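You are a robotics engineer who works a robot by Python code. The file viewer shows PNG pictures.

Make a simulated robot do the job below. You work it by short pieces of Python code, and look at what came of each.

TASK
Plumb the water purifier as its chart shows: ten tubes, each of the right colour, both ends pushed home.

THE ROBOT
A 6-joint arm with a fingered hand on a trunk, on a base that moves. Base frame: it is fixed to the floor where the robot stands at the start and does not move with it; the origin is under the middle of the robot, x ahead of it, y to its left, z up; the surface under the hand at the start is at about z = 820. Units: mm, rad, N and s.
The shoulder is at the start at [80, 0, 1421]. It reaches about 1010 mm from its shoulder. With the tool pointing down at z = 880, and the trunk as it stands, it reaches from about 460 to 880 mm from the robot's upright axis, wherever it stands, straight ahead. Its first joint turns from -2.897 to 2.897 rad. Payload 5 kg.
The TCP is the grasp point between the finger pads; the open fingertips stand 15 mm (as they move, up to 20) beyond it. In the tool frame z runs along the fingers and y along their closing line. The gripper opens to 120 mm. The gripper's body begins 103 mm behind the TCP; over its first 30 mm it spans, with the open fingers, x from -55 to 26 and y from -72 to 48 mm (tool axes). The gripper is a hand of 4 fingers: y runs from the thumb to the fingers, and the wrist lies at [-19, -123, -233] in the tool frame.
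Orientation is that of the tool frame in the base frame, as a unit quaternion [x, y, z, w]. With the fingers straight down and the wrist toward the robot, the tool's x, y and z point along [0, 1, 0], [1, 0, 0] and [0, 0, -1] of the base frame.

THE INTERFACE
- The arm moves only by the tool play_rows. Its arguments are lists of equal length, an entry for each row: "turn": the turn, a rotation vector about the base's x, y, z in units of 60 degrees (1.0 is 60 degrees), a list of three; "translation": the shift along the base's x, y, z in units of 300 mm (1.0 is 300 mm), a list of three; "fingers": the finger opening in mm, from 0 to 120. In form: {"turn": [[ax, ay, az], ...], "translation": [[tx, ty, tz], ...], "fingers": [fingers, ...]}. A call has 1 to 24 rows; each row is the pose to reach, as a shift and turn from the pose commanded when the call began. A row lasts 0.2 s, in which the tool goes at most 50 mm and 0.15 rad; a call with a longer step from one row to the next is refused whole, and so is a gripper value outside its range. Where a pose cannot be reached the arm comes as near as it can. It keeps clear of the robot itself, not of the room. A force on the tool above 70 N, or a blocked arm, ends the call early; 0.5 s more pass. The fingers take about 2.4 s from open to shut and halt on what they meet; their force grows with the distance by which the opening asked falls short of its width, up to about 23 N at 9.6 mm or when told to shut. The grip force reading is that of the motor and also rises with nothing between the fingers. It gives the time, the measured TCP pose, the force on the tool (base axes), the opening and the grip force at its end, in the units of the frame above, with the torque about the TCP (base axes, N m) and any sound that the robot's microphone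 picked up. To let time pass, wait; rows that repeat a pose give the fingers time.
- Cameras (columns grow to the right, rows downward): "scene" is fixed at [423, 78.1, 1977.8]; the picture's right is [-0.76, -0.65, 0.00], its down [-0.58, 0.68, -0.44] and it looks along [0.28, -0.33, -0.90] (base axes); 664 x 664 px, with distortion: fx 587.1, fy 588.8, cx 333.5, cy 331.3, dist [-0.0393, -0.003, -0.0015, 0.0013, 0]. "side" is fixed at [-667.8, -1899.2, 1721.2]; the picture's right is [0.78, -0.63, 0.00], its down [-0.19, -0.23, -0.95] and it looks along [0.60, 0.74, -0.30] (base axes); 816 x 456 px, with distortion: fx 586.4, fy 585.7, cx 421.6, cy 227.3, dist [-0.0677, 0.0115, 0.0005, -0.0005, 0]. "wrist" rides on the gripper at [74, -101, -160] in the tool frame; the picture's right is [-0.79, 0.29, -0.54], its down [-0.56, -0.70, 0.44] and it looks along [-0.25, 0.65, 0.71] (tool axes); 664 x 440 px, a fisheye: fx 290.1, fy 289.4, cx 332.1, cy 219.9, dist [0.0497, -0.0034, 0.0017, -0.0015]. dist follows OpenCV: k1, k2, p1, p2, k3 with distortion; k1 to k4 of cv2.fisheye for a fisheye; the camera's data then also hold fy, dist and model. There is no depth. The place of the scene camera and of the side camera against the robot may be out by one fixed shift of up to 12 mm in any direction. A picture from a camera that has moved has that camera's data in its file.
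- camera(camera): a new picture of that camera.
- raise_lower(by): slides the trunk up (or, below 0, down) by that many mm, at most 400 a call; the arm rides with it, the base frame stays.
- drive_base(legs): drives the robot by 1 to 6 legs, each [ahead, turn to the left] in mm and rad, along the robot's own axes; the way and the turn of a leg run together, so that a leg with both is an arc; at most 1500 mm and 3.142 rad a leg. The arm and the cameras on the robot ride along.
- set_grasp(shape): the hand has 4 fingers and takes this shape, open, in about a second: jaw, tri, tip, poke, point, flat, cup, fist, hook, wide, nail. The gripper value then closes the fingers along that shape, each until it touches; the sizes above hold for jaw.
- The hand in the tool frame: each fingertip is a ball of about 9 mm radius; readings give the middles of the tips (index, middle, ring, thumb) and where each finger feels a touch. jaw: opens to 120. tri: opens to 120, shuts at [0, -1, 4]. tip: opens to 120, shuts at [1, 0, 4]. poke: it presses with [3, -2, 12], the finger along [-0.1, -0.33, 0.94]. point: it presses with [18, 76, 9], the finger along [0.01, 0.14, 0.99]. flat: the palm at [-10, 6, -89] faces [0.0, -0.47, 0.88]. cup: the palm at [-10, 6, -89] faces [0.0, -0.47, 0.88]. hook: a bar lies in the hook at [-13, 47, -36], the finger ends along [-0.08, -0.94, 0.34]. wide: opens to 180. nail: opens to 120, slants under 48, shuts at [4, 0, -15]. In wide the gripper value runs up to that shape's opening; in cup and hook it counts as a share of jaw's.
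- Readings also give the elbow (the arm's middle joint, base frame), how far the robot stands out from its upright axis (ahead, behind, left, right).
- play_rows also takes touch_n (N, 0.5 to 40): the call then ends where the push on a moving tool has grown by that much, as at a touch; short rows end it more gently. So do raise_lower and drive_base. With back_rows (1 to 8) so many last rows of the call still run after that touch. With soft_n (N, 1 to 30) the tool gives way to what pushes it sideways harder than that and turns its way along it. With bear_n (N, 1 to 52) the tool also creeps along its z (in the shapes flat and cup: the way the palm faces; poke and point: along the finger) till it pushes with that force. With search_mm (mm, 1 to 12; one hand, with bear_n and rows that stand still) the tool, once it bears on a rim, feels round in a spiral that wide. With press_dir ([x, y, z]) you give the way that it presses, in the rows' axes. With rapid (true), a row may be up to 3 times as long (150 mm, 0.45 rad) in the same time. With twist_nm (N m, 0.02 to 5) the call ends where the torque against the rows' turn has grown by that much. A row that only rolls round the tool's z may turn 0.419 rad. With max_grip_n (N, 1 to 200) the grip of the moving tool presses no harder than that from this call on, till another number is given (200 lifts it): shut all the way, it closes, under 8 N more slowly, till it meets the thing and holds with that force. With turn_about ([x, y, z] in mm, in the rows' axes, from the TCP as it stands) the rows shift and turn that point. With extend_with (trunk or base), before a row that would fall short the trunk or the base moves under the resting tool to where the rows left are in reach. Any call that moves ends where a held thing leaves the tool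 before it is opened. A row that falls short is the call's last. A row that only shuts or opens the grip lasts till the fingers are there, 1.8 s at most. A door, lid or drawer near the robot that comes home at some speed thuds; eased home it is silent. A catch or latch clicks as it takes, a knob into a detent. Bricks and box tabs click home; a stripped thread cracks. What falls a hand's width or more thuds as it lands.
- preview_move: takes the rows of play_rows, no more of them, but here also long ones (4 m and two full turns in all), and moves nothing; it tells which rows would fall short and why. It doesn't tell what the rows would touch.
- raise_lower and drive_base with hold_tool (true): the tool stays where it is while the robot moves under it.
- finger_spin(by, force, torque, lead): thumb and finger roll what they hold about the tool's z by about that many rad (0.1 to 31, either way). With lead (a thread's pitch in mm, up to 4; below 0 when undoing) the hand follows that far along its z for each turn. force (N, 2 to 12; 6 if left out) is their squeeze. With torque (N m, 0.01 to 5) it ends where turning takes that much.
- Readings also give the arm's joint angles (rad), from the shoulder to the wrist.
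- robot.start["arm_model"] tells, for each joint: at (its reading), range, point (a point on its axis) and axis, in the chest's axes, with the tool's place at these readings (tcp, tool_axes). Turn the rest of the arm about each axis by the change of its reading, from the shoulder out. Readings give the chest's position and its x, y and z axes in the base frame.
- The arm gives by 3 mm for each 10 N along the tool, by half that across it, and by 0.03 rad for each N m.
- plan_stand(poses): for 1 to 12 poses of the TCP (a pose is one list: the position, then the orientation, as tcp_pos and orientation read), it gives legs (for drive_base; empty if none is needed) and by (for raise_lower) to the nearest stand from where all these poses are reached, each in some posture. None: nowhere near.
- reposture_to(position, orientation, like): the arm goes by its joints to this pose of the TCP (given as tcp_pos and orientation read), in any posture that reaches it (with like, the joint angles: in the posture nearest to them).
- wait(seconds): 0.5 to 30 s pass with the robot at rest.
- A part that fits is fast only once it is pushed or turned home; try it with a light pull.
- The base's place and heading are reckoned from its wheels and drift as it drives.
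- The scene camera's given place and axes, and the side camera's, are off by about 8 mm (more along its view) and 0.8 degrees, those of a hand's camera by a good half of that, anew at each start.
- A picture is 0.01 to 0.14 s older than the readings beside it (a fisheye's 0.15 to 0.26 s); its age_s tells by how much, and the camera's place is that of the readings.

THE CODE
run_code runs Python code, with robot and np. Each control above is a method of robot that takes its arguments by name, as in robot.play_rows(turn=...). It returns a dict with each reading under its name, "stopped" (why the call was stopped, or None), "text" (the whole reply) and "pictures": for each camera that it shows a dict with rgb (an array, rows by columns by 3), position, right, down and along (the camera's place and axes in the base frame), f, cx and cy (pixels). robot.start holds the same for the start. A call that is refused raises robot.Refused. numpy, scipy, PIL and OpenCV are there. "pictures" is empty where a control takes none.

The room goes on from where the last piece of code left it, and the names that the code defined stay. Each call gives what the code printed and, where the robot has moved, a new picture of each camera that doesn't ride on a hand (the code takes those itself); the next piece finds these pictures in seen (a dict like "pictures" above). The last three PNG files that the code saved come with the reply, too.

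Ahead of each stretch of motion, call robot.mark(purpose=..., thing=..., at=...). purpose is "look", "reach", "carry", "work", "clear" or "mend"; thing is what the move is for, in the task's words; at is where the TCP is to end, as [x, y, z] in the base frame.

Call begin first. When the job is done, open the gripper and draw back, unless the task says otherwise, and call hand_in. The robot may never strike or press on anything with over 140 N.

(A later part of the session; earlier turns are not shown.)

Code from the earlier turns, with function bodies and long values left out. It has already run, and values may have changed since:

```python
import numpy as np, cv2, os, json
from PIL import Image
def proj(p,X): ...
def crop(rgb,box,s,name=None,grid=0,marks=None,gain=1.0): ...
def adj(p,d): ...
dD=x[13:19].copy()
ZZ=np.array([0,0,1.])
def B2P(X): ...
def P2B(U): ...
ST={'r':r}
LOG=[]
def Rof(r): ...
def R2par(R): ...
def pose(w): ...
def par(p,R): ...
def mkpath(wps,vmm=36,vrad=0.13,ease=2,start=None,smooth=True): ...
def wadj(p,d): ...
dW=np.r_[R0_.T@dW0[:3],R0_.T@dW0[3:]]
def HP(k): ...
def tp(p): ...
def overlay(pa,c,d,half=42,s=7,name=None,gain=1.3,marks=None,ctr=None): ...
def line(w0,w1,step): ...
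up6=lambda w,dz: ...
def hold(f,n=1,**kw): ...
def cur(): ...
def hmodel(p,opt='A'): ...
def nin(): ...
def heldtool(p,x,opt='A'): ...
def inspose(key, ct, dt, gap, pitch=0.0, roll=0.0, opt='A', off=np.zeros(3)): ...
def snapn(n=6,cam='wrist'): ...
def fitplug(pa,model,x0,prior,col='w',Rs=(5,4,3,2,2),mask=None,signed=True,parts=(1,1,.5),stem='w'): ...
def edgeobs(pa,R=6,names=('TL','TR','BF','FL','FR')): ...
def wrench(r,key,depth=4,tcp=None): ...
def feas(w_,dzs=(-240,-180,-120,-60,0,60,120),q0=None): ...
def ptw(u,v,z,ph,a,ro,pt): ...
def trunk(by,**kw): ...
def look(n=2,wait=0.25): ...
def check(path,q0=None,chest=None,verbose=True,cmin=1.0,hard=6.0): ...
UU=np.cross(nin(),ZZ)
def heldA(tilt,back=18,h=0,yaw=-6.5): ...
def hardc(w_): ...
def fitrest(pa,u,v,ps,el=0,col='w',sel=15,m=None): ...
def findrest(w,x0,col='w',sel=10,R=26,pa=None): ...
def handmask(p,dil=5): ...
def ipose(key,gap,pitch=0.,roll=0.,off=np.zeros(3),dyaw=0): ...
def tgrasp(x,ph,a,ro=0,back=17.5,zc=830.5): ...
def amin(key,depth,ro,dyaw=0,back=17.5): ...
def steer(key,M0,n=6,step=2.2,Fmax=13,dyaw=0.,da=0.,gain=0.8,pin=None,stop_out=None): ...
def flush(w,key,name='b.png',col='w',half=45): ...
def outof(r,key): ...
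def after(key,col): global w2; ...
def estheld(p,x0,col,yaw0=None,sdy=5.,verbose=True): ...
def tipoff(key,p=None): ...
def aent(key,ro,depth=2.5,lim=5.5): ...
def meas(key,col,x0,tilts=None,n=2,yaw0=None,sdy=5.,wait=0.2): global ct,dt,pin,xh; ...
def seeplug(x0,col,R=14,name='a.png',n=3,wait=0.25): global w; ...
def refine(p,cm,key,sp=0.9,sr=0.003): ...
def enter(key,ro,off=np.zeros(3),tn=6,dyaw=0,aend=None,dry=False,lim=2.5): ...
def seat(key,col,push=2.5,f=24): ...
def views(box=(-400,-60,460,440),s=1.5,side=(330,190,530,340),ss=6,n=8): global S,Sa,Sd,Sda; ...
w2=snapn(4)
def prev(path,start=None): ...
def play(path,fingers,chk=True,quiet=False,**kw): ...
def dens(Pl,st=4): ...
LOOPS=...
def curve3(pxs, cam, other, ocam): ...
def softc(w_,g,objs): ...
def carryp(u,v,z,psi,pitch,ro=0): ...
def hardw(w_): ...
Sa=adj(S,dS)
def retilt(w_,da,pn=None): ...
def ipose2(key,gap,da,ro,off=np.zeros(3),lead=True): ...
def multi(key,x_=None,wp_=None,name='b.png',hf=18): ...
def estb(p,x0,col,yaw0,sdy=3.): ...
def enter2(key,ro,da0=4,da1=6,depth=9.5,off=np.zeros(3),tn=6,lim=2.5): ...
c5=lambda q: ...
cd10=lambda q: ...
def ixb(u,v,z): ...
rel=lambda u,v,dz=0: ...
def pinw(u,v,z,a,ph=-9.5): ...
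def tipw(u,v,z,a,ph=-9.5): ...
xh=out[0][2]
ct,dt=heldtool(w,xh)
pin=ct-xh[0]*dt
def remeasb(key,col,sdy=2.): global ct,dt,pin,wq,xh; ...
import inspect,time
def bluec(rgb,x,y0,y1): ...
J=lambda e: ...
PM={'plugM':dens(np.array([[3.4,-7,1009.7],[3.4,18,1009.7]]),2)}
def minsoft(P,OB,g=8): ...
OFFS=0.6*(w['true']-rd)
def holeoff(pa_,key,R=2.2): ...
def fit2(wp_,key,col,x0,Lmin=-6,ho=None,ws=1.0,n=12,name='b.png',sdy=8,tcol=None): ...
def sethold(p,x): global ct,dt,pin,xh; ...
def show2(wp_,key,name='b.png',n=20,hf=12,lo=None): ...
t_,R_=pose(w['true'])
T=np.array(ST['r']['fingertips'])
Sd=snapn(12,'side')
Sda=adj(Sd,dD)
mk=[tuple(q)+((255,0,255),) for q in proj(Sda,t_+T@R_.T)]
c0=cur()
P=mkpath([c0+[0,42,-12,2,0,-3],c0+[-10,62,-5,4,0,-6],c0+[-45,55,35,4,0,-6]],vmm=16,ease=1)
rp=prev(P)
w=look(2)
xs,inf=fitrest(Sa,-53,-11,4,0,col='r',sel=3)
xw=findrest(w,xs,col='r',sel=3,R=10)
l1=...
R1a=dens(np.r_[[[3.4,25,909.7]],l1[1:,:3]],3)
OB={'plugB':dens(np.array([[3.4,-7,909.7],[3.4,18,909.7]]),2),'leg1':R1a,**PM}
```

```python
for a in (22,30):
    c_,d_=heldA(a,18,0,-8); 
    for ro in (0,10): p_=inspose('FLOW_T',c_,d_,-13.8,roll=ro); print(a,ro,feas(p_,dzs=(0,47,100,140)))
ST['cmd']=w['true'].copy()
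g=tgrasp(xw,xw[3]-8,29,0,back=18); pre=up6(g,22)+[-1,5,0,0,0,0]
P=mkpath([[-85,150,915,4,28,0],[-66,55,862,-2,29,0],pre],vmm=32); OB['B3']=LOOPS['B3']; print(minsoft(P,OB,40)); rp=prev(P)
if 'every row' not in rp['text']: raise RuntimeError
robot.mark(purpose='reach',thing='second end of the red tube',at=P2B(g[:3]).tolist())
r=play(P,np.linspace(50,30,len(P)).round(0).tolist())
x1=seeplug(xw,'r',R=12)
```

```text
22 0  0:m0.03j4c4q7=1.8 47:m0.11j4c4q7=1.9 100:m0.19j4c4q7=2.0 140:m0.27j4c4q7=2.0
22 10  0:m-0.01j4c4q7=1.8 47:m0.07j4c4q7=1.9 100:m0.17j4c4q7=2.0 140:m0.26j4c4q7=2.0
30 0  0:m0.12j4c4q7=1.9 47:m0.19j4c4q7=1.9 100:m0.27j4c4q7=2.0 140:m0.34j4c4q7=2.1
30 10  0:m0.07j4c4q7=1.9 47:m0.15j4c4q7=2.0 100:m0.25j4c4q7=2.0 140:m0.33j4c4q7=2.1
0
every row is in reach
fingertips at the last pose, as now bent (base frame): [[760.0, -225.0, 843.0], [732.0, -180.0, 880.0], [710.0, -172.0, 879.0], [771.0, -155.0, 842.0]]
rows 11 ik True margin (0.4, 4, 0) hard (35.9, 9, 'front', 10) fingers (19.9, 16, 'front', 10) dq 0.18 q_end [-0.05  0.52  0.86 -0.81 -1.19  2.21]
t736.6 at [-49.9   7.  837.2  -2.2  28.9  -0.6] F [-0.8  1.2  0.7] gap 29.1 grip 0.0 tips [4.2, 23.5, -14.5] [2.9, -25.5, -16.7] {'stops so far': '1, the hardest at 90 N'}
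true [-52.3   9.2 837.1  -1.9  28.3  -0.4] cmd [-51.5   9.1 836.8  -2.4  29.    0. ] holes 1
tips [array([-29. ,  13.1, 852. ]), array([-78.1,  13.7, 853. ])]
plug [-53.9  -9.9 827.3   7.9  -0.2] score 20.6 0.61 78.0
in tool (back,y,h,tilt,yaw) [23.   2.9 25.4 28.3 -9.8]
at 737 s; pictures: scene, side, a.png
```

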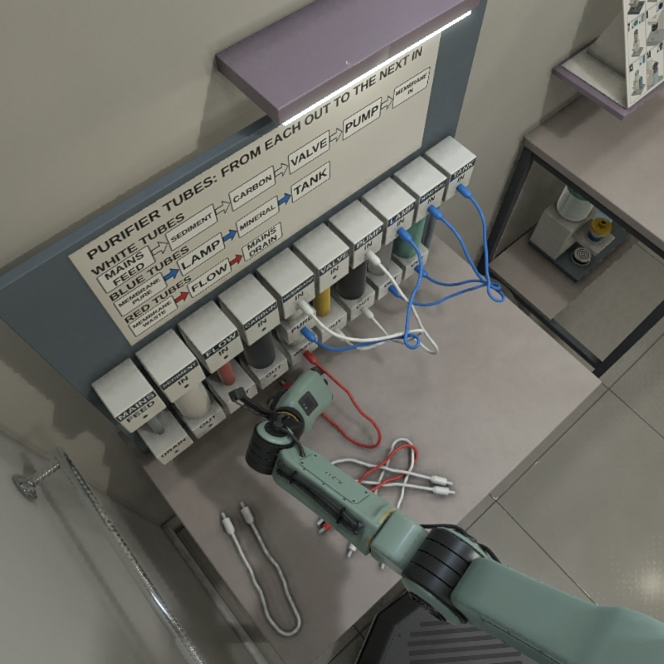

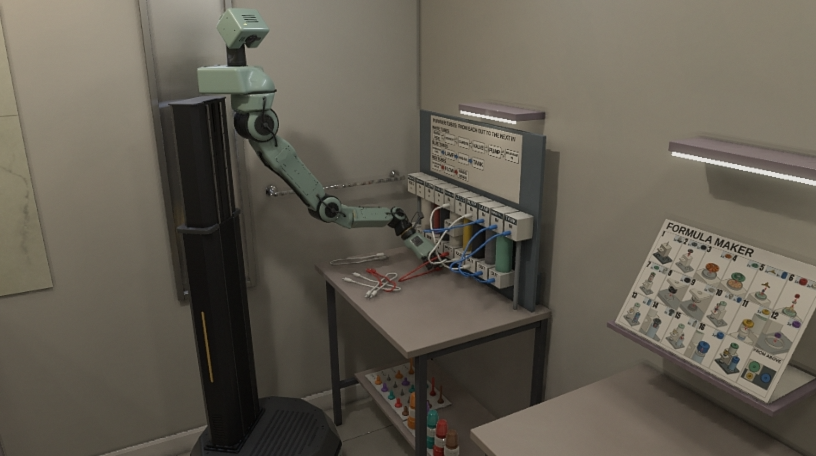

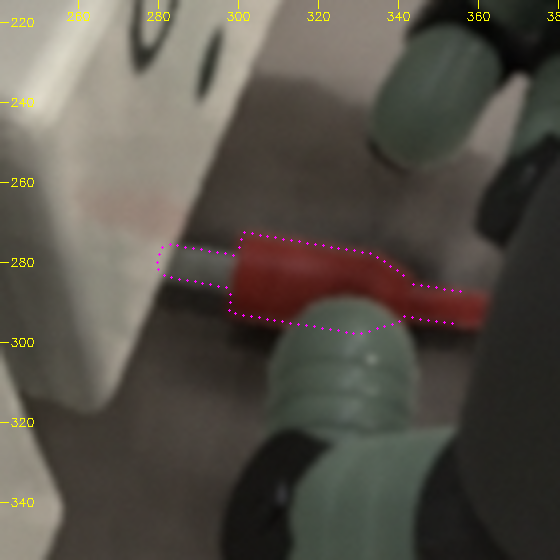

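```python
g=tgrasp(x1,-1,29,0,back=17.5); print(g.round(1))
r=play(np.r_[line(cur(),up6(g,4),6),line(up6(g,4),up6(g,-5),1.4)],25,touch_n=2.5,chk=False)
if r['tcp_pos'][2]>819: raise RuntimeError('stopped high')
r=hold(0,1,bear_n=3,press_dir=[0,0,-1],max_grip_n=200); ST['cmd']=None
key='FLOW_T'; RO=0; col='r'
robot.mark(purpose='carry',thing='second end of the red tube',at=(HP(key)-35*nin()).tolist())
c0=cur(); r=play(mkpath([c0+[-6,12,14,0,0,0],c0+[-30,48,36,4,0,0]],vmm=14,ease=1),0,chk=False)
w=meas(key,col,np.array([17.5,1,1,27,-8.]),tilts=(12,20,28,36))
overlay(wadj(w,dW),*hmodel(w)(xh),name='a.png',half=50,s=6,gain=1.6)
```

```text
[-50.1   3.2 814.8  -1.   29.    0. ]
t739.1 at [-49.2   1.  814.7  -1.7  29.4   0.2] F [-0.  -0.9  1.7] gap 25.0 grip 0.1 tips [3.7, 22.0, -13.8] [2.6, -22.9, -17.6] touch [None, None, None, [-3.3, -23.2, -6.7]] STOP stopped in row 10: the force on the tool changed by as much as was asked; the commanded pose now lies on the r {'stops so far': '1, the hardest at 90 N'}
t740.2 at [-49.9   1.9 813.7  -1.7  29.4   0.2] F [-0.  -0.1  1.1] gap 9.6 grip 21.2 tips [5.0, 10.7, -14.6] [2.8, -18.5, -17.1] touch [[3.7, 5.5, -15.2], None, None, [3.7, -12.6, -12.0]] {'stops so far': '1, the hardest at 90 N'}
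t741.9 at [-79.6  50.7 849.9   2.1  29.2   0.2] F [-0.1  0.1  0.3] gap 6.9 grip 10.4 tips [5.1, 10.2, -15.2] [3.1, -17.0, -16.0] touch [[4.3, 3.4, -14.4], None, None, [3.0, -9.9, -13.9]] {'stops so far': '1, the hardest at 90 N'}
true [-79.7  51.6 848.3   2.2  28.7   0.3] cmd [-79.9  49.9 849.7   2.3  29.4   0.2] holes 2
held [17.3  0.6  1.8 26.1 -7.9] yaws [np.float64(-9.4), np.float64(-7.1), np.float64(-7.1)] 0.53 74.0 tl 4.2 gap 6.9 grip 10.4
at 742 s; pictures: scene, side, a.png
```

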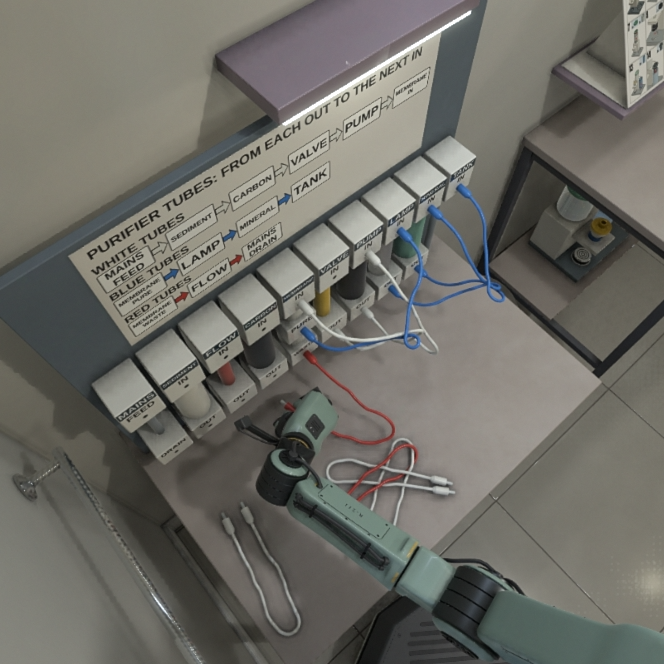

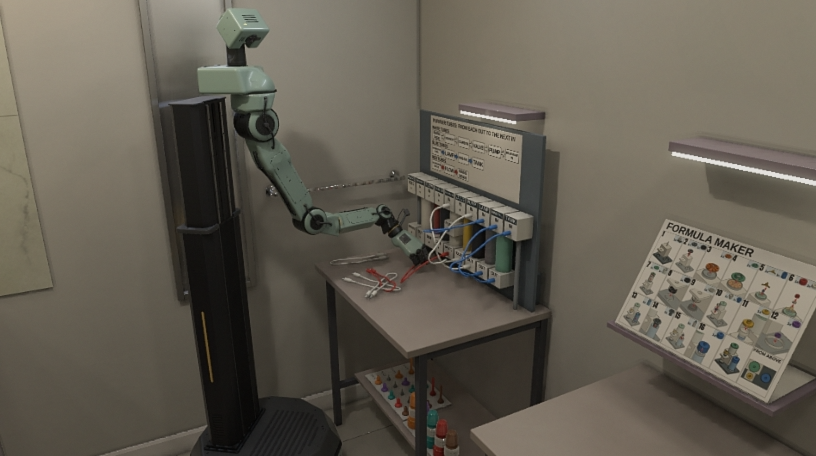

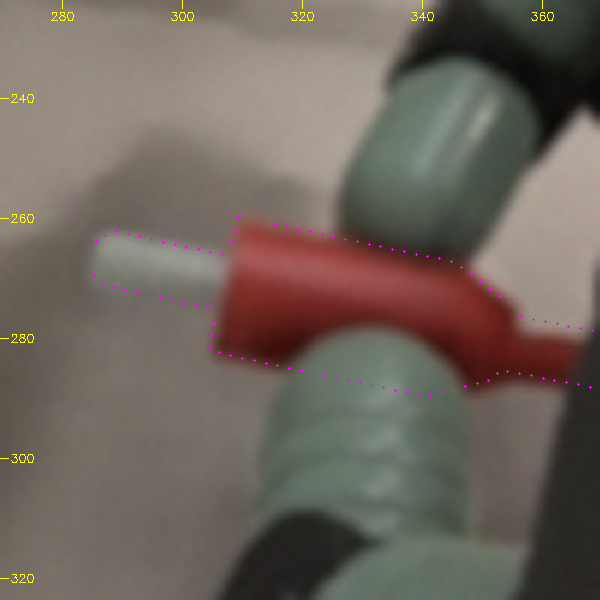

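```python
ST['cmd']=w['true'].copy()
wp=[carryp(-125,85,960,8,8),carryp(-150,80,1085,3,12),ipose(key,28,9,RO)]
P=mkpath(wp,vmm=36); print(minsoft(P,{k:LOOPS[k] for k in('W2','B3')})); rp=prev(P)
if 'every row' not in rp['text']: raise RuntimeError
r=play(P,0)
def at30(key,col,tilts=(4,12,20,28,36)):
    global w,OFFS
    w=meas(key,col,xh.copy(),tilts)
    rd=(np.r_[B2P(w['r']['tcp_pos']),R2par(Rof(w['r']))]+par(*tp(w)))/2; OFFS=np.zeros(6)
    if key not in w['holes']: print('target hole not found'); refine(w,rd,key,sp=1.5)
    OFFS=0.6*(w['true']-rd); ST['cmd']=w['true'].copy(); print(tipoff(key),list(w['holes']))
    multi(key,wp_=w,name='a.png'); show2(w,key)
at30(key,col)
```

```text
74
every row is in reach
fingertips at the last pose, as now bent (base frame): [[738.0, -99.0, 1108.0], [697.0, -76.0, 1144.0], [676.0, -67.0, 1137.0], [743.0, -73.0, 1108.0]]
rows 10 ik True margin (0.18, 4, 9) hard (78.1, 11, 'table', 0) fingers (42.4, 14, 'table', 0) dq 0.11 q_end [-0.25  0.53  1.58 -0.87 -1.83  1.96]
t744.4 at [-147.8   46.  1094.2   -7.5   35.9    1.5] F [0.3 0.4 0.4] gap 6.6 grip 10.2 tips [4.1, 9.5, -13.8] [3.7, -16.1, -16.9] touch [[3.0, 4.5, -11.3], None, None, [4.8, -9.6, -14.0]] {'stops so far': '1, the hardest at 90 N'}
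true [-148.1   46.7 1094.    -7.5   35.8    1.3] cmd [-147.6   45.9 1091.7   -7.9   35.     1.2] holes 5
held [15.7  0.6  3.4 -2.2 -8.6] yaws [np.float64(-8.5), np.float64(-8.8), np.float64(-8.5)] 0.75 57.0 tl 0.9 gap 6.6 grip 10.2
(array([-1.3, 34.7, 14.2]), np.float64(-2.0), np.float64(35.1)) ['SED_T', 'FLOW_T', 'CARB_T', 'VALVE_T', 'SED_B']
hole off [-0.08 -0.03]
at 747 s; pictures: scene, side, a.png, b.png
```

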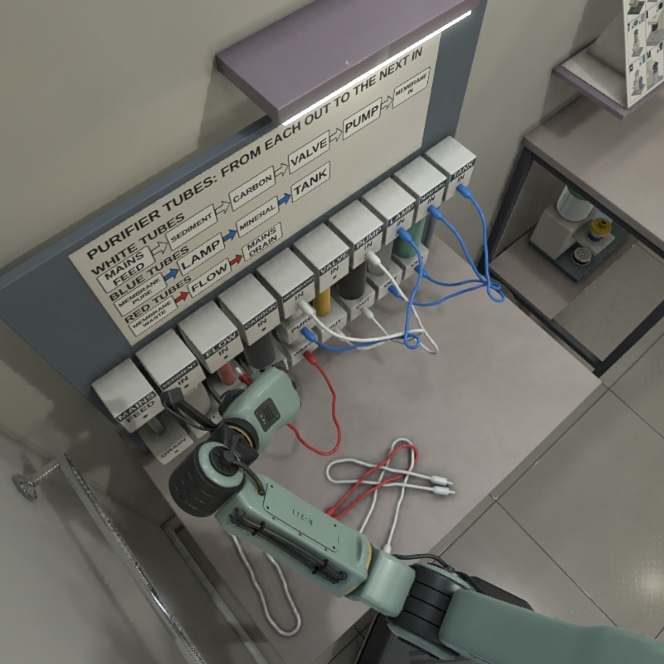

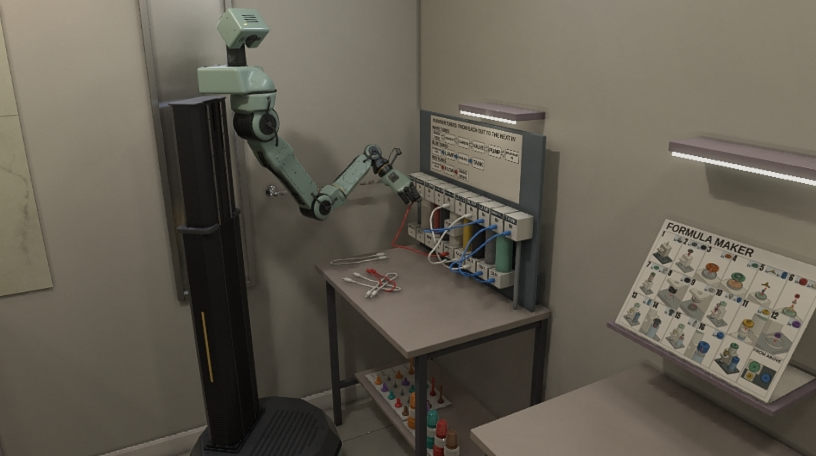

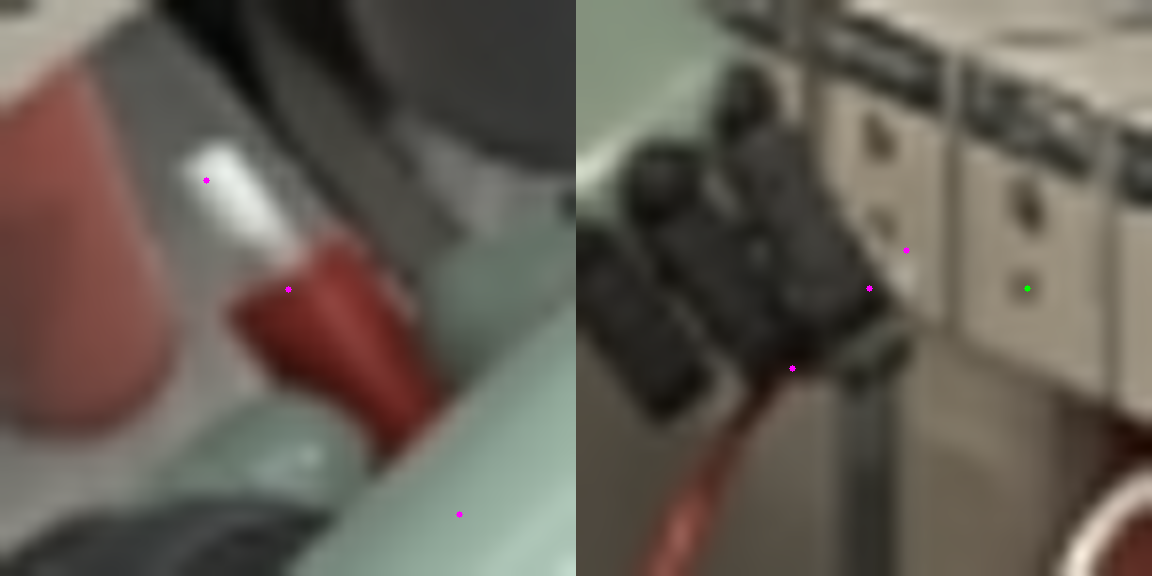

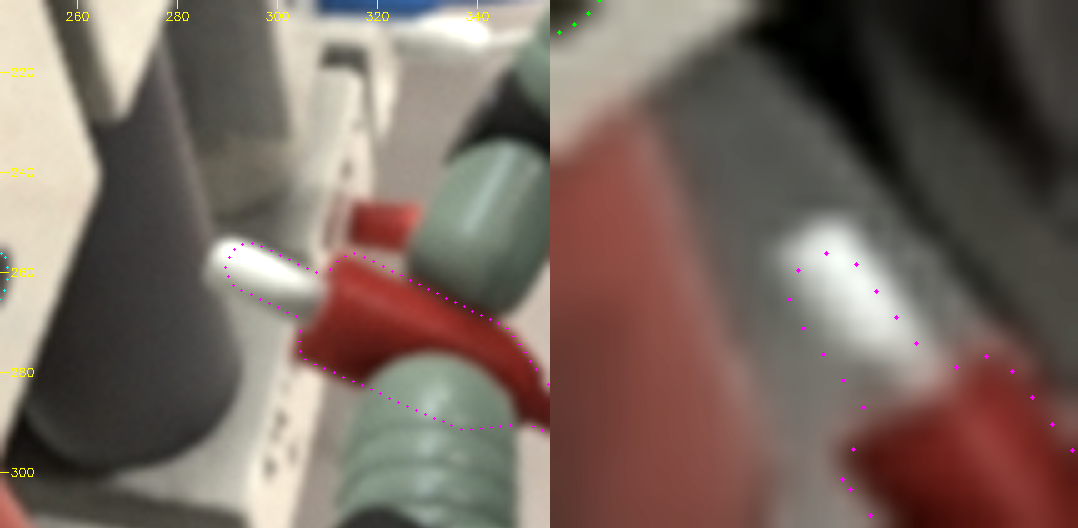

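```python
wq=snapn(2); ST['cmd']=refine(wq,cur(),key)
for t0 in (0,10):
    xj=fit2(wq,key,col,[17.3,0.6,2.5,t0,-8+t0*0.5],Lmin=-12,ho=np.zeros(2),n=6)
print(wq['r']['finger_gap'],wq['r']['grasp_force'],wq['r'].get('touch'),wq['r']['time'])
```

```text
refined [-148.2   46.6 1093.9   -7.5   35.8    1.3] chain [-148.1   46.7 1094.    -7.5   35.8    1.3] holes ['SED_T', 'FLOW_T', 'CARB_T', 'VALVE_T', 'SED_B']
joint [17.   0.5  3.9  9.  -3. ] hole off [0. 0.] [(0.69, 61), (0.61, 24)]
joint [16.9  0.5  3.9  8.7 -3.1] hole off [0. 0.] [(0.71, 61), (0.59, 24)]
6.6 10.2 [[3.0, 4.5, -11.3], None, None, [4.8, -9.6, -14.0]] 744.4
at 747 s; pictures: b.png
```

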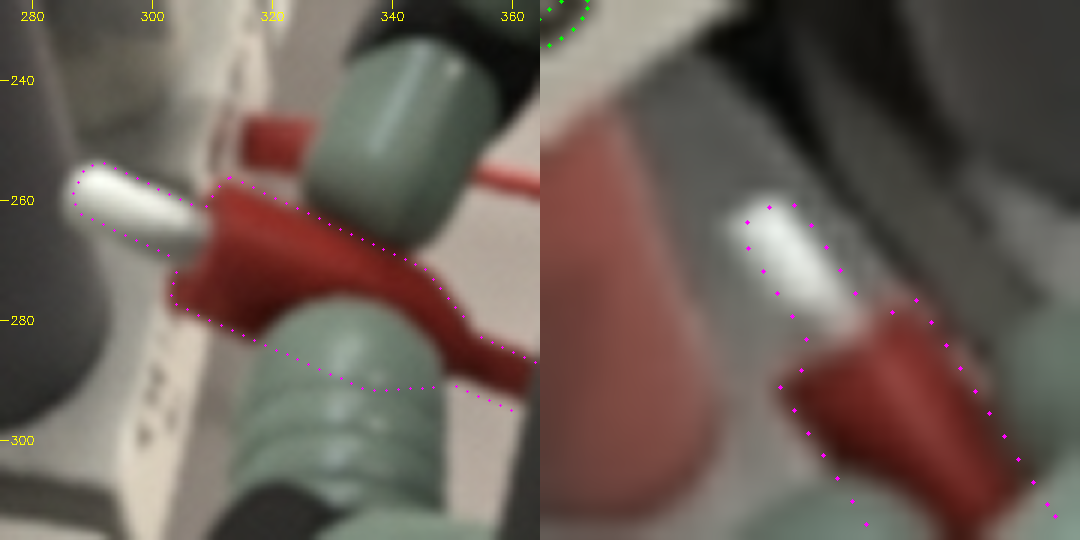

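```python
sethold(wq,xj); print(tipoff(key), aent(key,0), amin(key,13.8,0))
for ro in (0,-10,-20):
  for a in (6,10,16):
    c_,d_=heldA(a,17,3.5,-3); p_=inspose(key,c_,d_,-13.8,roll=ro); q_=inspose(key,c_,d_,8,roll=ro); print(ro,a,round(hardc(p_),1),feas(p_,dzs=(47,130)),'|',feas(q_,dzs=(47,130)))
print(ST['r']['trunk travel left (down, up)'],ST['r']['joint angles'])
```

```text
(array([ 1.7, 31. ,  9.2]), np.float64(4.0), np.float64(26.1)) 0.0 8
0 6 6.1  47:m0.01j4c5q7=1.7 130:m0.17j4c5q7=1.8 |  47:m-0.04j4c26q7=1.6 130:m0.11j4c26q7=1.8
0 10 15.8  47:m0.04j4c7q7=1.7 130:m0.19j4c7q7=1.8 |  47:m-0.01j4c28q7=1.7 130:m0.13j4c28q7=1.8
0 16 21.4  47:m0.08j4c7q7=1.7 130:m0.23j4c7q7=1.9 |  47:m0.04j4c29q7=1.7 130:m0.18j4c28q7=1.8
-10 6 6.0  47:m0.04j4c5q7=1.7 130:m0.19j4c4q7=1.9 |  47:m-0.01j4c26q7=1.7 130:m0.13j4c26q7=1.8
-10 10 17.2  47:m0.07j4c7q7=1.7 130:m0.21j4c7q7=1.9 |  47:m0.02j4c28q7=1.7 130:m0.15j4c28q7=1.8
-10 16 23.1  47:m0.11j4c7q7=1.7 130:m0.25j4c7q7=1.9 |  47:m0.07j4c29q7=1.7 130:m0.20j4c28q7=1.9
-20 6 5.9  47:m0.07j4c1q7=1.8 130:m0.24j4c1q7=2.0 |  47:m0.02j4c23q7=1.7 130:m0.15j4c23q7=1.9
-20 10 15.0  47:m0.10j4c7q7=1.8 130:m0.23j4c7q7=2.0 |  47:m0.05j4c28q7=1.7 130:m0.17j4c28q7=1.9
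-20 16 23.6  47:m0.14j4c7q7=1.8 130:m0.26j4c7q7=2.0 |  47:m0.10j4c28q7=1.7 130:m0.21j4c29q7=1.9
[-747.0, 93.0] [-1.04, 0.522, 0.0, 1.585, -0.869, -1.815, 1.963]
at 747 s; pictures: none, as the robot has not moved
```

```python
r=trunk(85,hold_tool=True)
a1=ipose(key,11,5,RO,off=-2.5*ZZ); P=mkpath([a1],vmm=12,vrad=0.1,ease=1)
r=play(P,0,quiet=True)
M0=np.mean([wrench(l,key)[1] for l in LOG[-2:]],0)
time.sleep(0.2); wq=snapn(2); ST['cmd']=refine(wq,cur(),key)
xw_,inf=estheld(wq,xh,col,-3,2.5)
sethold(wq,xw_); print(tipoff(key)); show2(wq,key,n=4)
```

```text
t748.7 at [-147.5   45.4 1093.    -7.5   35.9    1.5] F [ 1.   0.4 -0.6] gap 6.3 grip 10.6 tips [5.1, 11.5, -13.5] [3.7, -16.1, -16.9] touch [[1.6, 3.7, -10.1], None, None, [2.5, -8.2, -13.8]] {'stops so far': '1, the hardest at 90 N'}
t750.3 at [-146.2   32.9 1092.5   -3.3   13.8    0.5] F [0.2 0.5 0.1] gap 6.2 grip 10.8 tips [4.9, 10.1, -13.7] [3.4, -16.7, -16.9] touch [[0.6, 3.9, -8.7], None, None, [2.7, -10.5, -14.3]] {'stops so far': '1, the hardest at 90 N'}
refined [-148.4   33.2 1092.2   -3.1   13.8    0.3] chain [-148.1   34.3 1092.8   -3.2   13.7    0.3] holes []
held [16.3  0.3  4.4  5.5 -2.6] yaws [np.float64(-2.6), np.float64(-2.6), np.float64(-2.6)] 0.74 69.0 tl 3.2 gap 6.2 grip 10.8
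(array([-0.3, 10.2, -2. ]), np.float64(0.4), np.float64(8.2))
hole off [-2.04 -2.12]
at 750 s; pictures: scene, side, b.png
```

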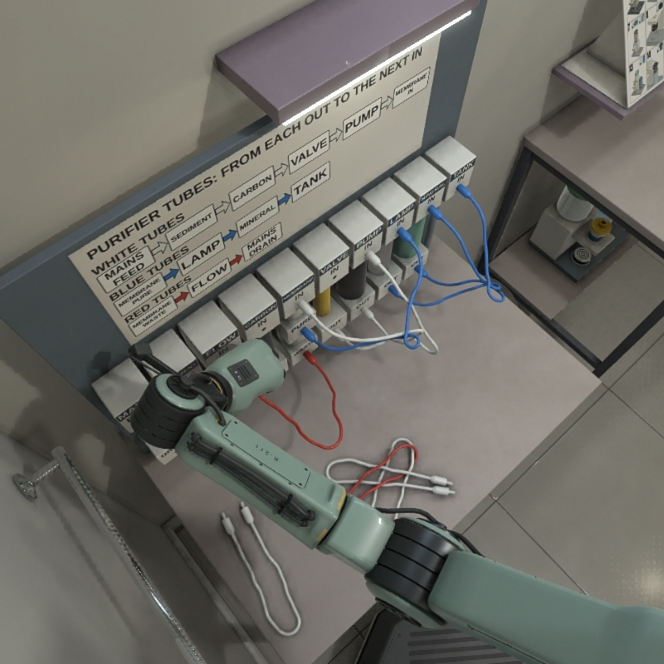

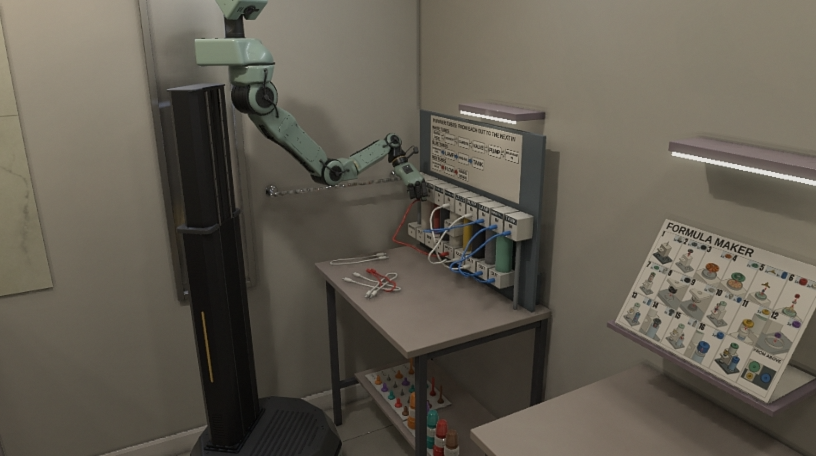

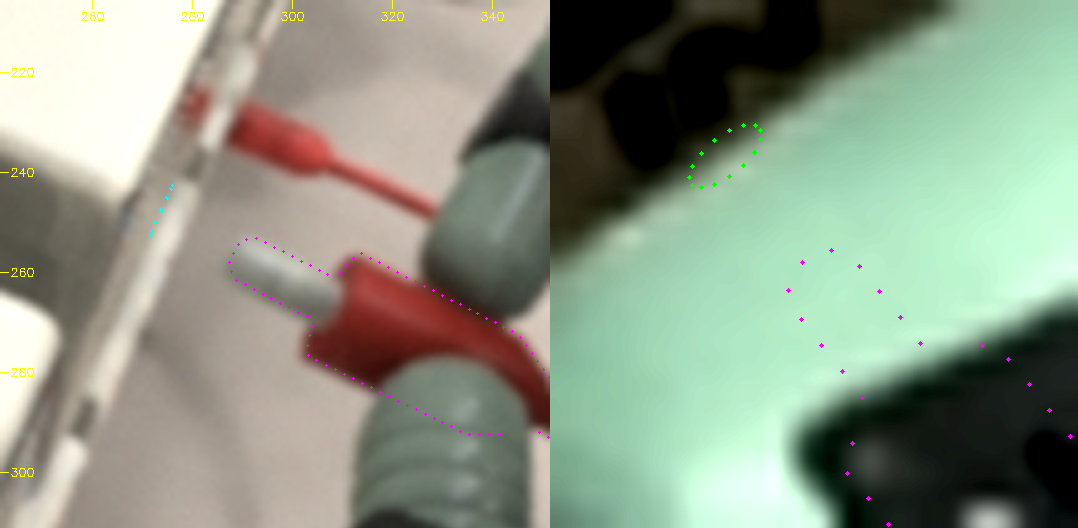

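```python
x0=xj.copy()
for p in (w,wq):
    x,inf=fitplug(wadj(p,dW),hmodel(p),x0,lambda x:1.5*(x-x0)/np.array([0.5,0.3,1.0,20,0.5]),col=col,stem='g',mask=handmask(p,3),Rs=(3,2,2),parts=(.7,1,0)); print(x.round(1),inf['rms'],inf['W'],p['r']['fingertips'][0],p['r']['fingertips'][3])
ob=edgeobs(wq['cam'],3); X,N,T,wt,nm,off=ob
import collections
D_=collections.defaultdict(list)
for k,o,ww in zip(nm,off,wt): D_[k].append((o,ww))
print({k:(round(float(np.average([a for a,b in v],weights=[b+1e-6 for a,b in v])),2),len(v)) for k,v in D_.items()})
mk=[tuple(q)+((0,255,255),) for q in proj(wq['cam'],X)]
im=crop(wq['rgb'],(200,130,360,360),4.5,gain=1.2).copy()
for q in proj(wq['cam'],X): cv2.circle(im,(int((q[0]-200+.5)*4.5),int((q[1]-130+.5)*4.5)),1,(255,0,255),-1)
Image.fromarray(im).save('b.png')
multi(key,name='a.png')
```

```text
[16.6  0.6  3.6  7.9 -3. ] 0.78 62.0 [4.1, 9.5, -13.8] [3.7, -16.1, -16.9]
[16.7  0.5  4.5  6.1 -3. ] 0.74 69.0 [4.9, 10.1, -13.7] [3.4, -16.7, -16.9]
{np.str_('TL'): (0.43, 44), np.str_('TR'): (0.35, 53), np.str_('BF'): (0.66, 68)}
at 750 s; pictures: b.png, a.png
```

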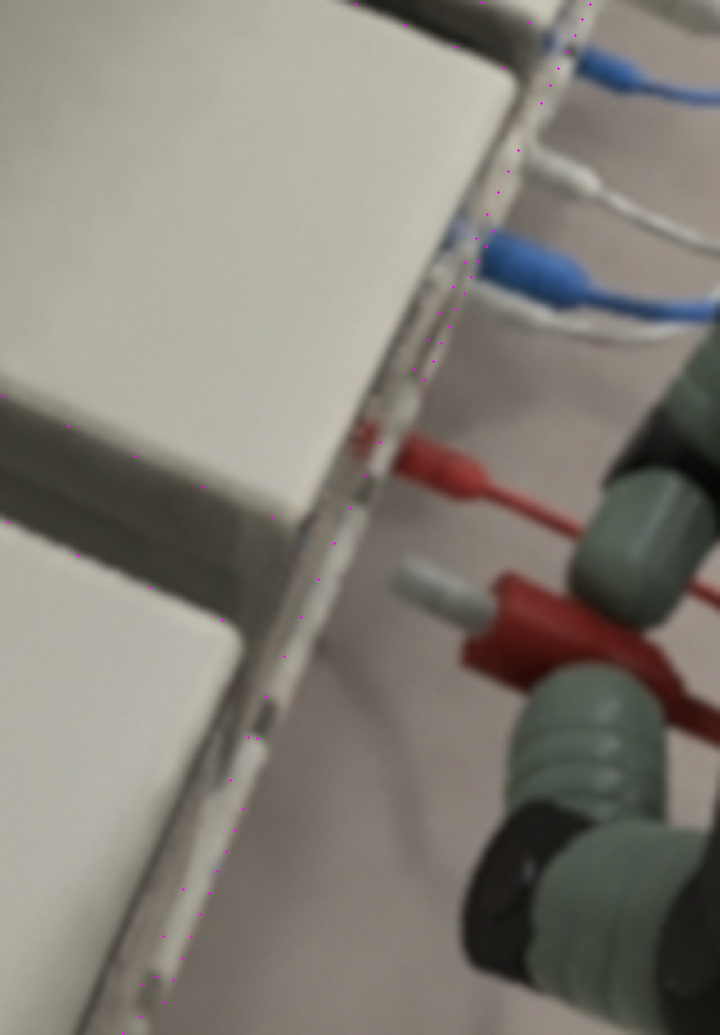

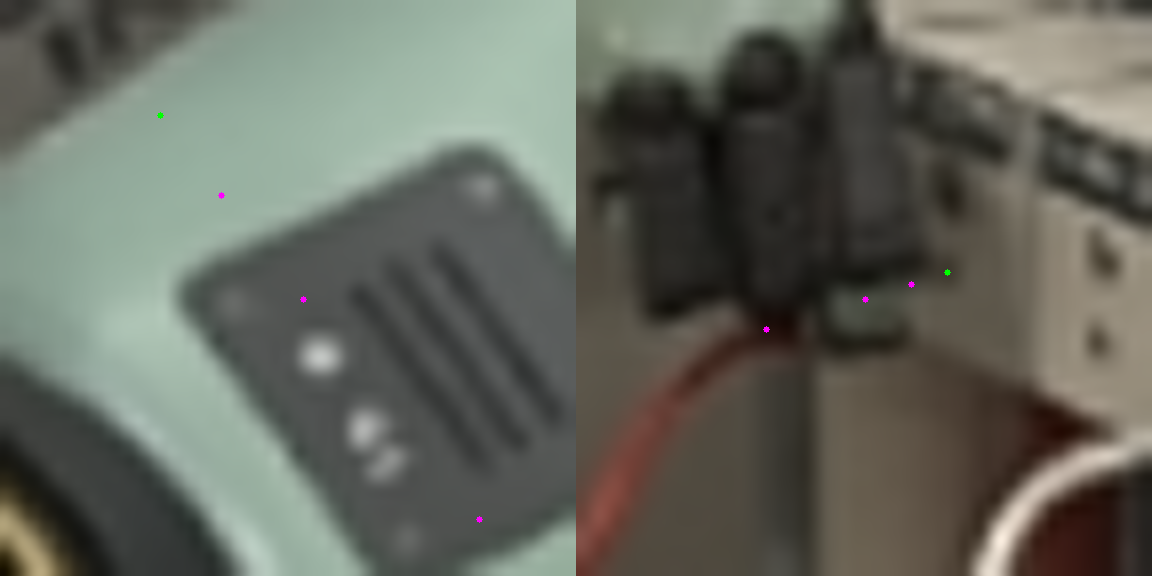

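```python
sethold(wq,[16.8,0.5,4.5,6.8,-3.1]); print(tipoff(key)); PE=5.5
dep=enter(key,RO,tn=4)
after(key,col)
```

```text
(array([-0.4,  9.7, -2.7]), np.float64(-0.1), np.float64(7.0))
t753.8 at [-147.6   18.3 1098.2   -4.2   12.1   -0.1] F [-0.7  0.3 -0.4] gap 5.8 grip 22.3 tips [6.1, 10.1, -15.1] [1.8, -17.2, -16.1] touch [[0.7, 3.1, -7.4], None, None, [-1.6, -10.1, -10.4]] STOP stopped in row 15: the force on the tool changed by as much as was asked; the commanded pose now lies on the r {'stops so far': '1, the hardest at 90 N'}
F [-0.3  0.7 -0.4] M [ 20.  -79.  -40.5] out 25.4 depth 5.2
true [-148.1   18.6 1097.2   -3.9   12.3   -0.3] cmd [-147.6   18.3 1098.2   -4.2   12.1   -0.1] holes 0
pinch-hole (right,out,up) [-0.9 25.7  3.2] tipline 9.0
at 754 s; pictures: scene, side, b.png
```

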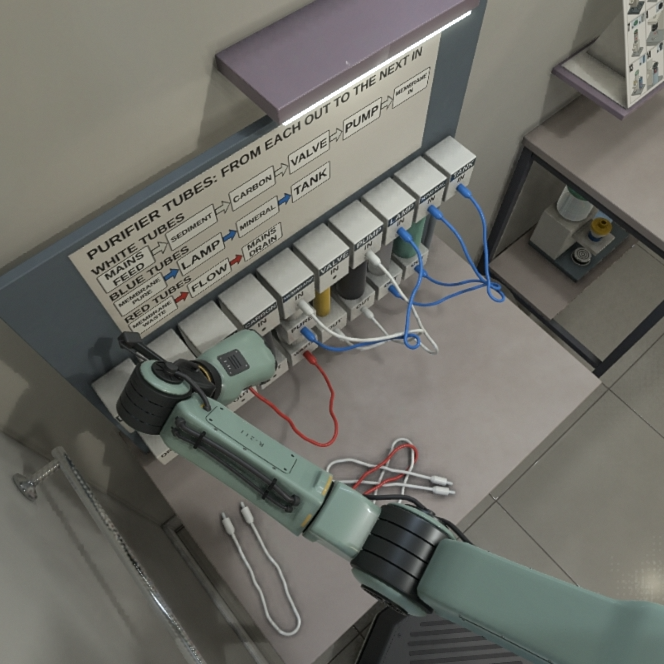

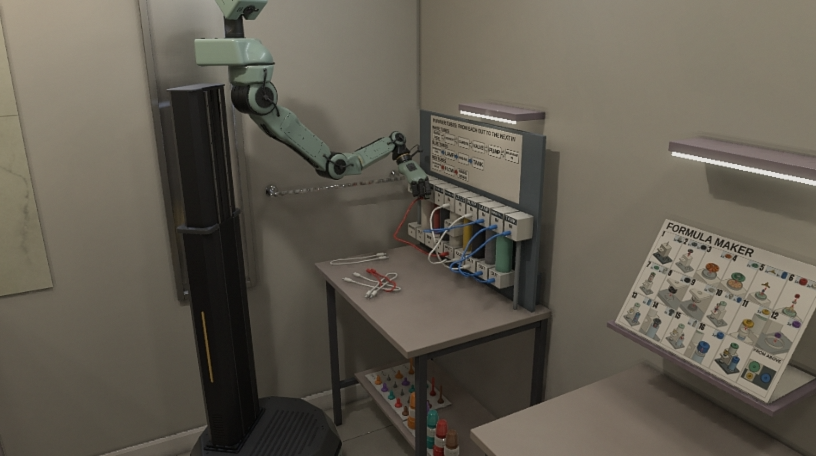

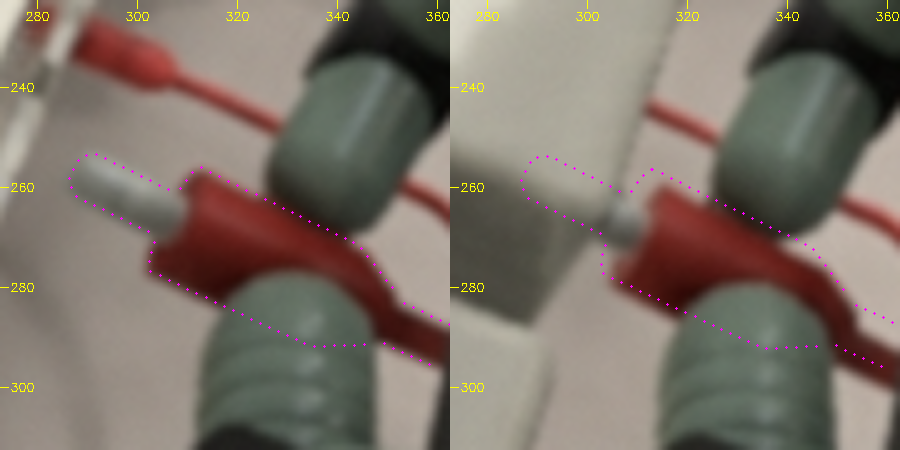

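```python
x0=xh.copy(); pa=wadj(w2,dW); m=handmask(w2,3).copy(); m[:,:304]=True
for sd in (0.7,3):
    x,inf=fitplug(pa,hmodel(w2),x0+[-2,0,1,0,0],lambda x:1.5*(x-x0)/np.array([5,0.6,3,20,sd]),col=col,stem='g',mask=m,Rs=(4,3,2,2),parts=(.3,1,0.3)); print(x.round(1),inf['rms'],inf['W'])
    c_,d_=heldtool(w2,x); t_,R_=pose(w2['true']); D=R_@d_; print((B2P(t_+R_@(c_+13.8*d_))-B2P(HP(key))).round(1),round(D@UU*57.3,1),round(D[2]*57.3,1))
overlay(pa,*hmodel(w2)(x),name='b.png',half=45,s=7,gain=1.5)
print([ (l['wrist_force'],l['time']) for l in LOG[-2:]])
multi(key,name='a.png')
```

```text
[12.3  0.4  7.3 -1.2 -3.1] 0.69 53.0
[-0.2 -1.3  2.2] 0.5 13.3
[12.4  0.4  7.3 -0.7 -2.5] 0.71 54.0
[ 0.1 -1.4  2. ] 1.1 12.8
[([-0.5, -0.1, 0.1], 750.3), ([-0.2, 0.7, -0.4], 753.8)]
at 754 s; pictures: b.png, a.png
```

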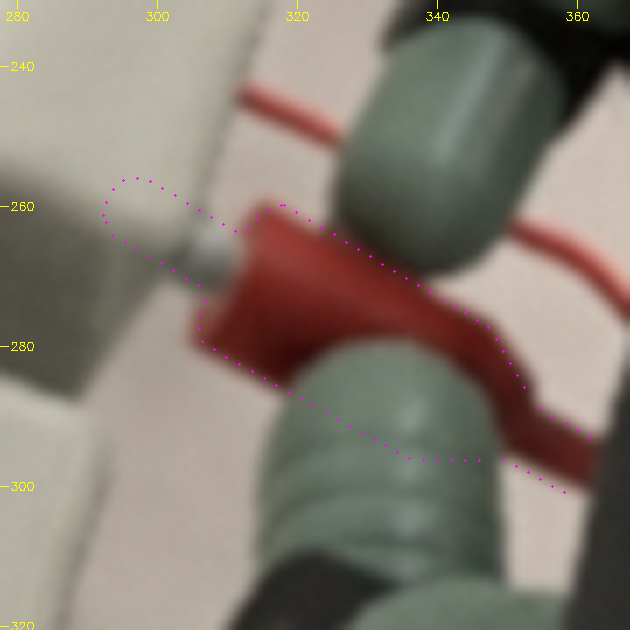

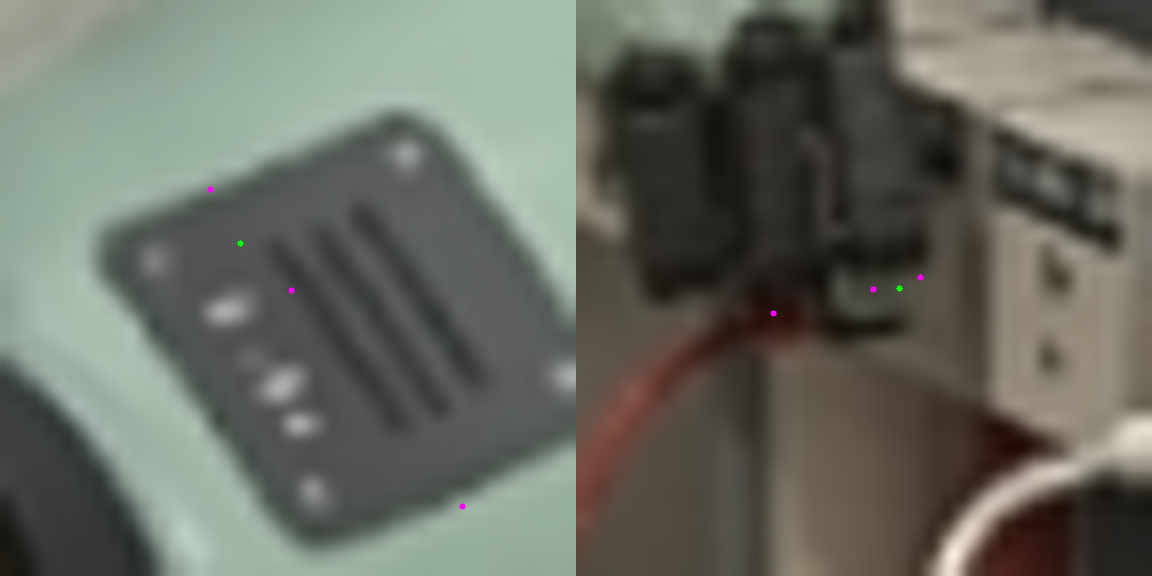

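```python
sethold(w2,[13.2,0.4,7.0,0.,-3.1]); ST['cmd']=w2['true'].copy(); print(tipoff(key))
c0=cur(); tipT=ct+13.8*dt; t_,R_=pose(c0); tp0=B2P(t_+R_@tipT)
pth=[ptw(tp0[0],tp0[1]-s,tp0[2]-dz,c0[3],c0[4]-da,c0[5],tipT) for s,dz,da in ((0.8,0.3,2.5),(1.4,0.6,5),(2.2,0.8,7),(3.4,0.8,7.5),(4.6,0.8,7.5))]
print([round(float(hardc(p)),1) for p in pth], feas(pth[-1],dzs=(132,)))
r=play(pth,0,chk=False); F,M=wrench(r,key); print(F,M-M0,outof(r,key))
def depthnow(key,col,xmask=304,sdy=0.8):
    global w2
    w2=look(2); x0=xh.copy(); pa=wadj(w2,dW); m=handmask(w2,3).copy(); m[:,:xmask]=True
    x,inf=fitplug(pa,hmodel(w2),x0,lambda x:1.5*(x-x0)/np.array([5,0.6,3,20,sdy]),col=col,stem='g',mask=m,Rs=(4,3,2,2),parts=(.3,1,0.3))
    c_,d_=heldtool(w2,x); t_,R_=pose(w2['true']); D=R_@d_; print('held',x.round(1),inf['rms'],inf['W'],'tip',(B2P(t_+R_@(c_+13.8*d_))-B2P(HP(key))).round(1),round(D@UU*57.3,1),round(D[2]*57.3,1))
    overlay(pa,*hmodel(w2)(x),name='b.png',half=45,s=7,gain=1.5); return x
xn=depthnow(key,col,308)
```

```text
(array([-0.2, -2.1,  2.1]), np.float64(0.5), np.float64(12.1))
[23.0, 15.5, 9.0, 6.4, 5.2]  132:m0.15j4c5q7=1.8
t755.5 at [-148.1   14.7 1101.9   -4.4    4.7    0. ] F [-0.3  1.4  0.3] gap 4.7 grip 20.3 tips [6.1, 10.1, -15.1] [2.4, -16.3, -15.1] touch [[-0.1, 3.1, -8.0], None, None, [-1.0, -10.0, -8.4]] {'stops so far': '1, the hardest at 90 N'}
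[-1.4  0.3  0.3] [26.   1.   8.5] 19.4
true [-148.1   15.9 1100.6   -4.2    4.8   -0.3] cmd [-148.2   15.7 1100.2   -3.9    4.8   -0.3] holes 0
held [11.9  0.3  8.6  0.3 -3.1] 0.55 22.0 tip [ 0.5 -5.6 -0.5] 0.9 4.5
at 756 s; pictures: scene, side, b.png
```

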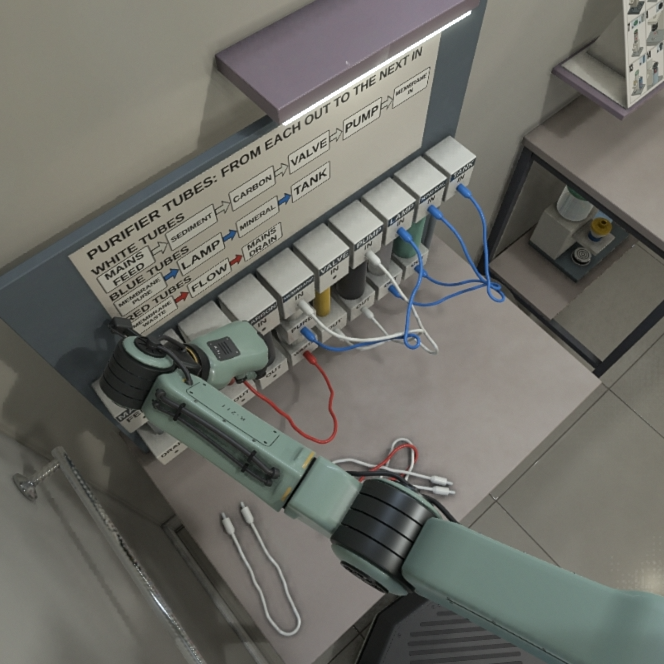

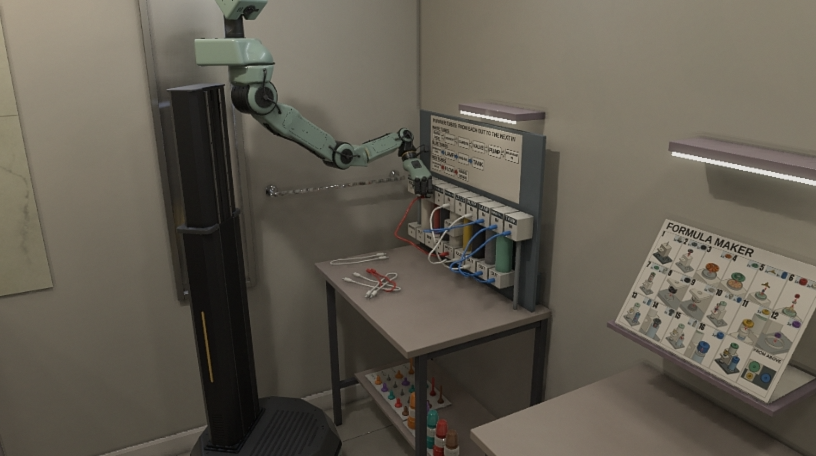

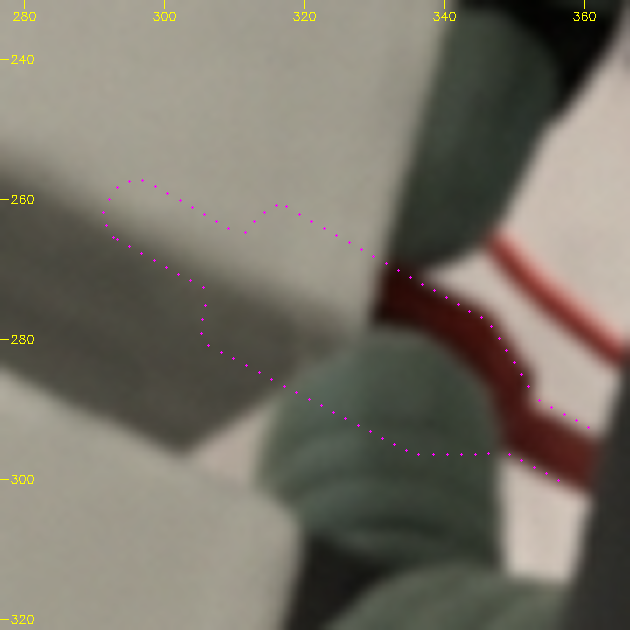

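```python
sethold(w2,[12.6,0.3,8.0,0.3,-3.1])
r=steer(key,M0,n=3,step=2.2,Fmax=15,da=5,pin=pin,stop_out=9.5)
print(r.get('touch'),hardc(cur()))
if r.get('heard'):
    seat(key,col); w=look(); flush(w,key,'a.png',col=col)
else: xn=depthnow(key,col,325)
```

```text
t756.4 du 0.1 dz 0.0 s 2.2 -> F [-6.2  0.4 -0.5] M [ 27.  -44.  -24.5] out 19.4 gap 5.1 grip 22.8 tl 10 
t756.9 du -0.3 dz -0.6 s 2.2 -> F [-5.1  0.5 -1.4] M [ 25.  -85.  -27.5] out 18.1 gap 4.7 grip 23.2 tl 10 
t757.4 du -0.3 dz -1.1 s 2.2 -> F [-9.1 -0.2 -0.6] M [ 19.   26.  -41.5] out 17.8 gap 4.8 grip 23.0 tl 10 
[[0.8, 3.5, -6.9], None, None, [2.3, -10.3, -8.4]] 13.24516257952721
true [-148.    14.  1099.2   -4.2    9.6   -0.2] cmd [-148.7    8.5 1098.2   -3.9    9.8   -0.3] holes 0
held [10.7  0.3  7.5 -3.2 -3.1] 0.59 27.0 tip [ 0.2 -6.2  3.6] 0.8 12.7
at 757 s; pictures: scene, side, b.png
```

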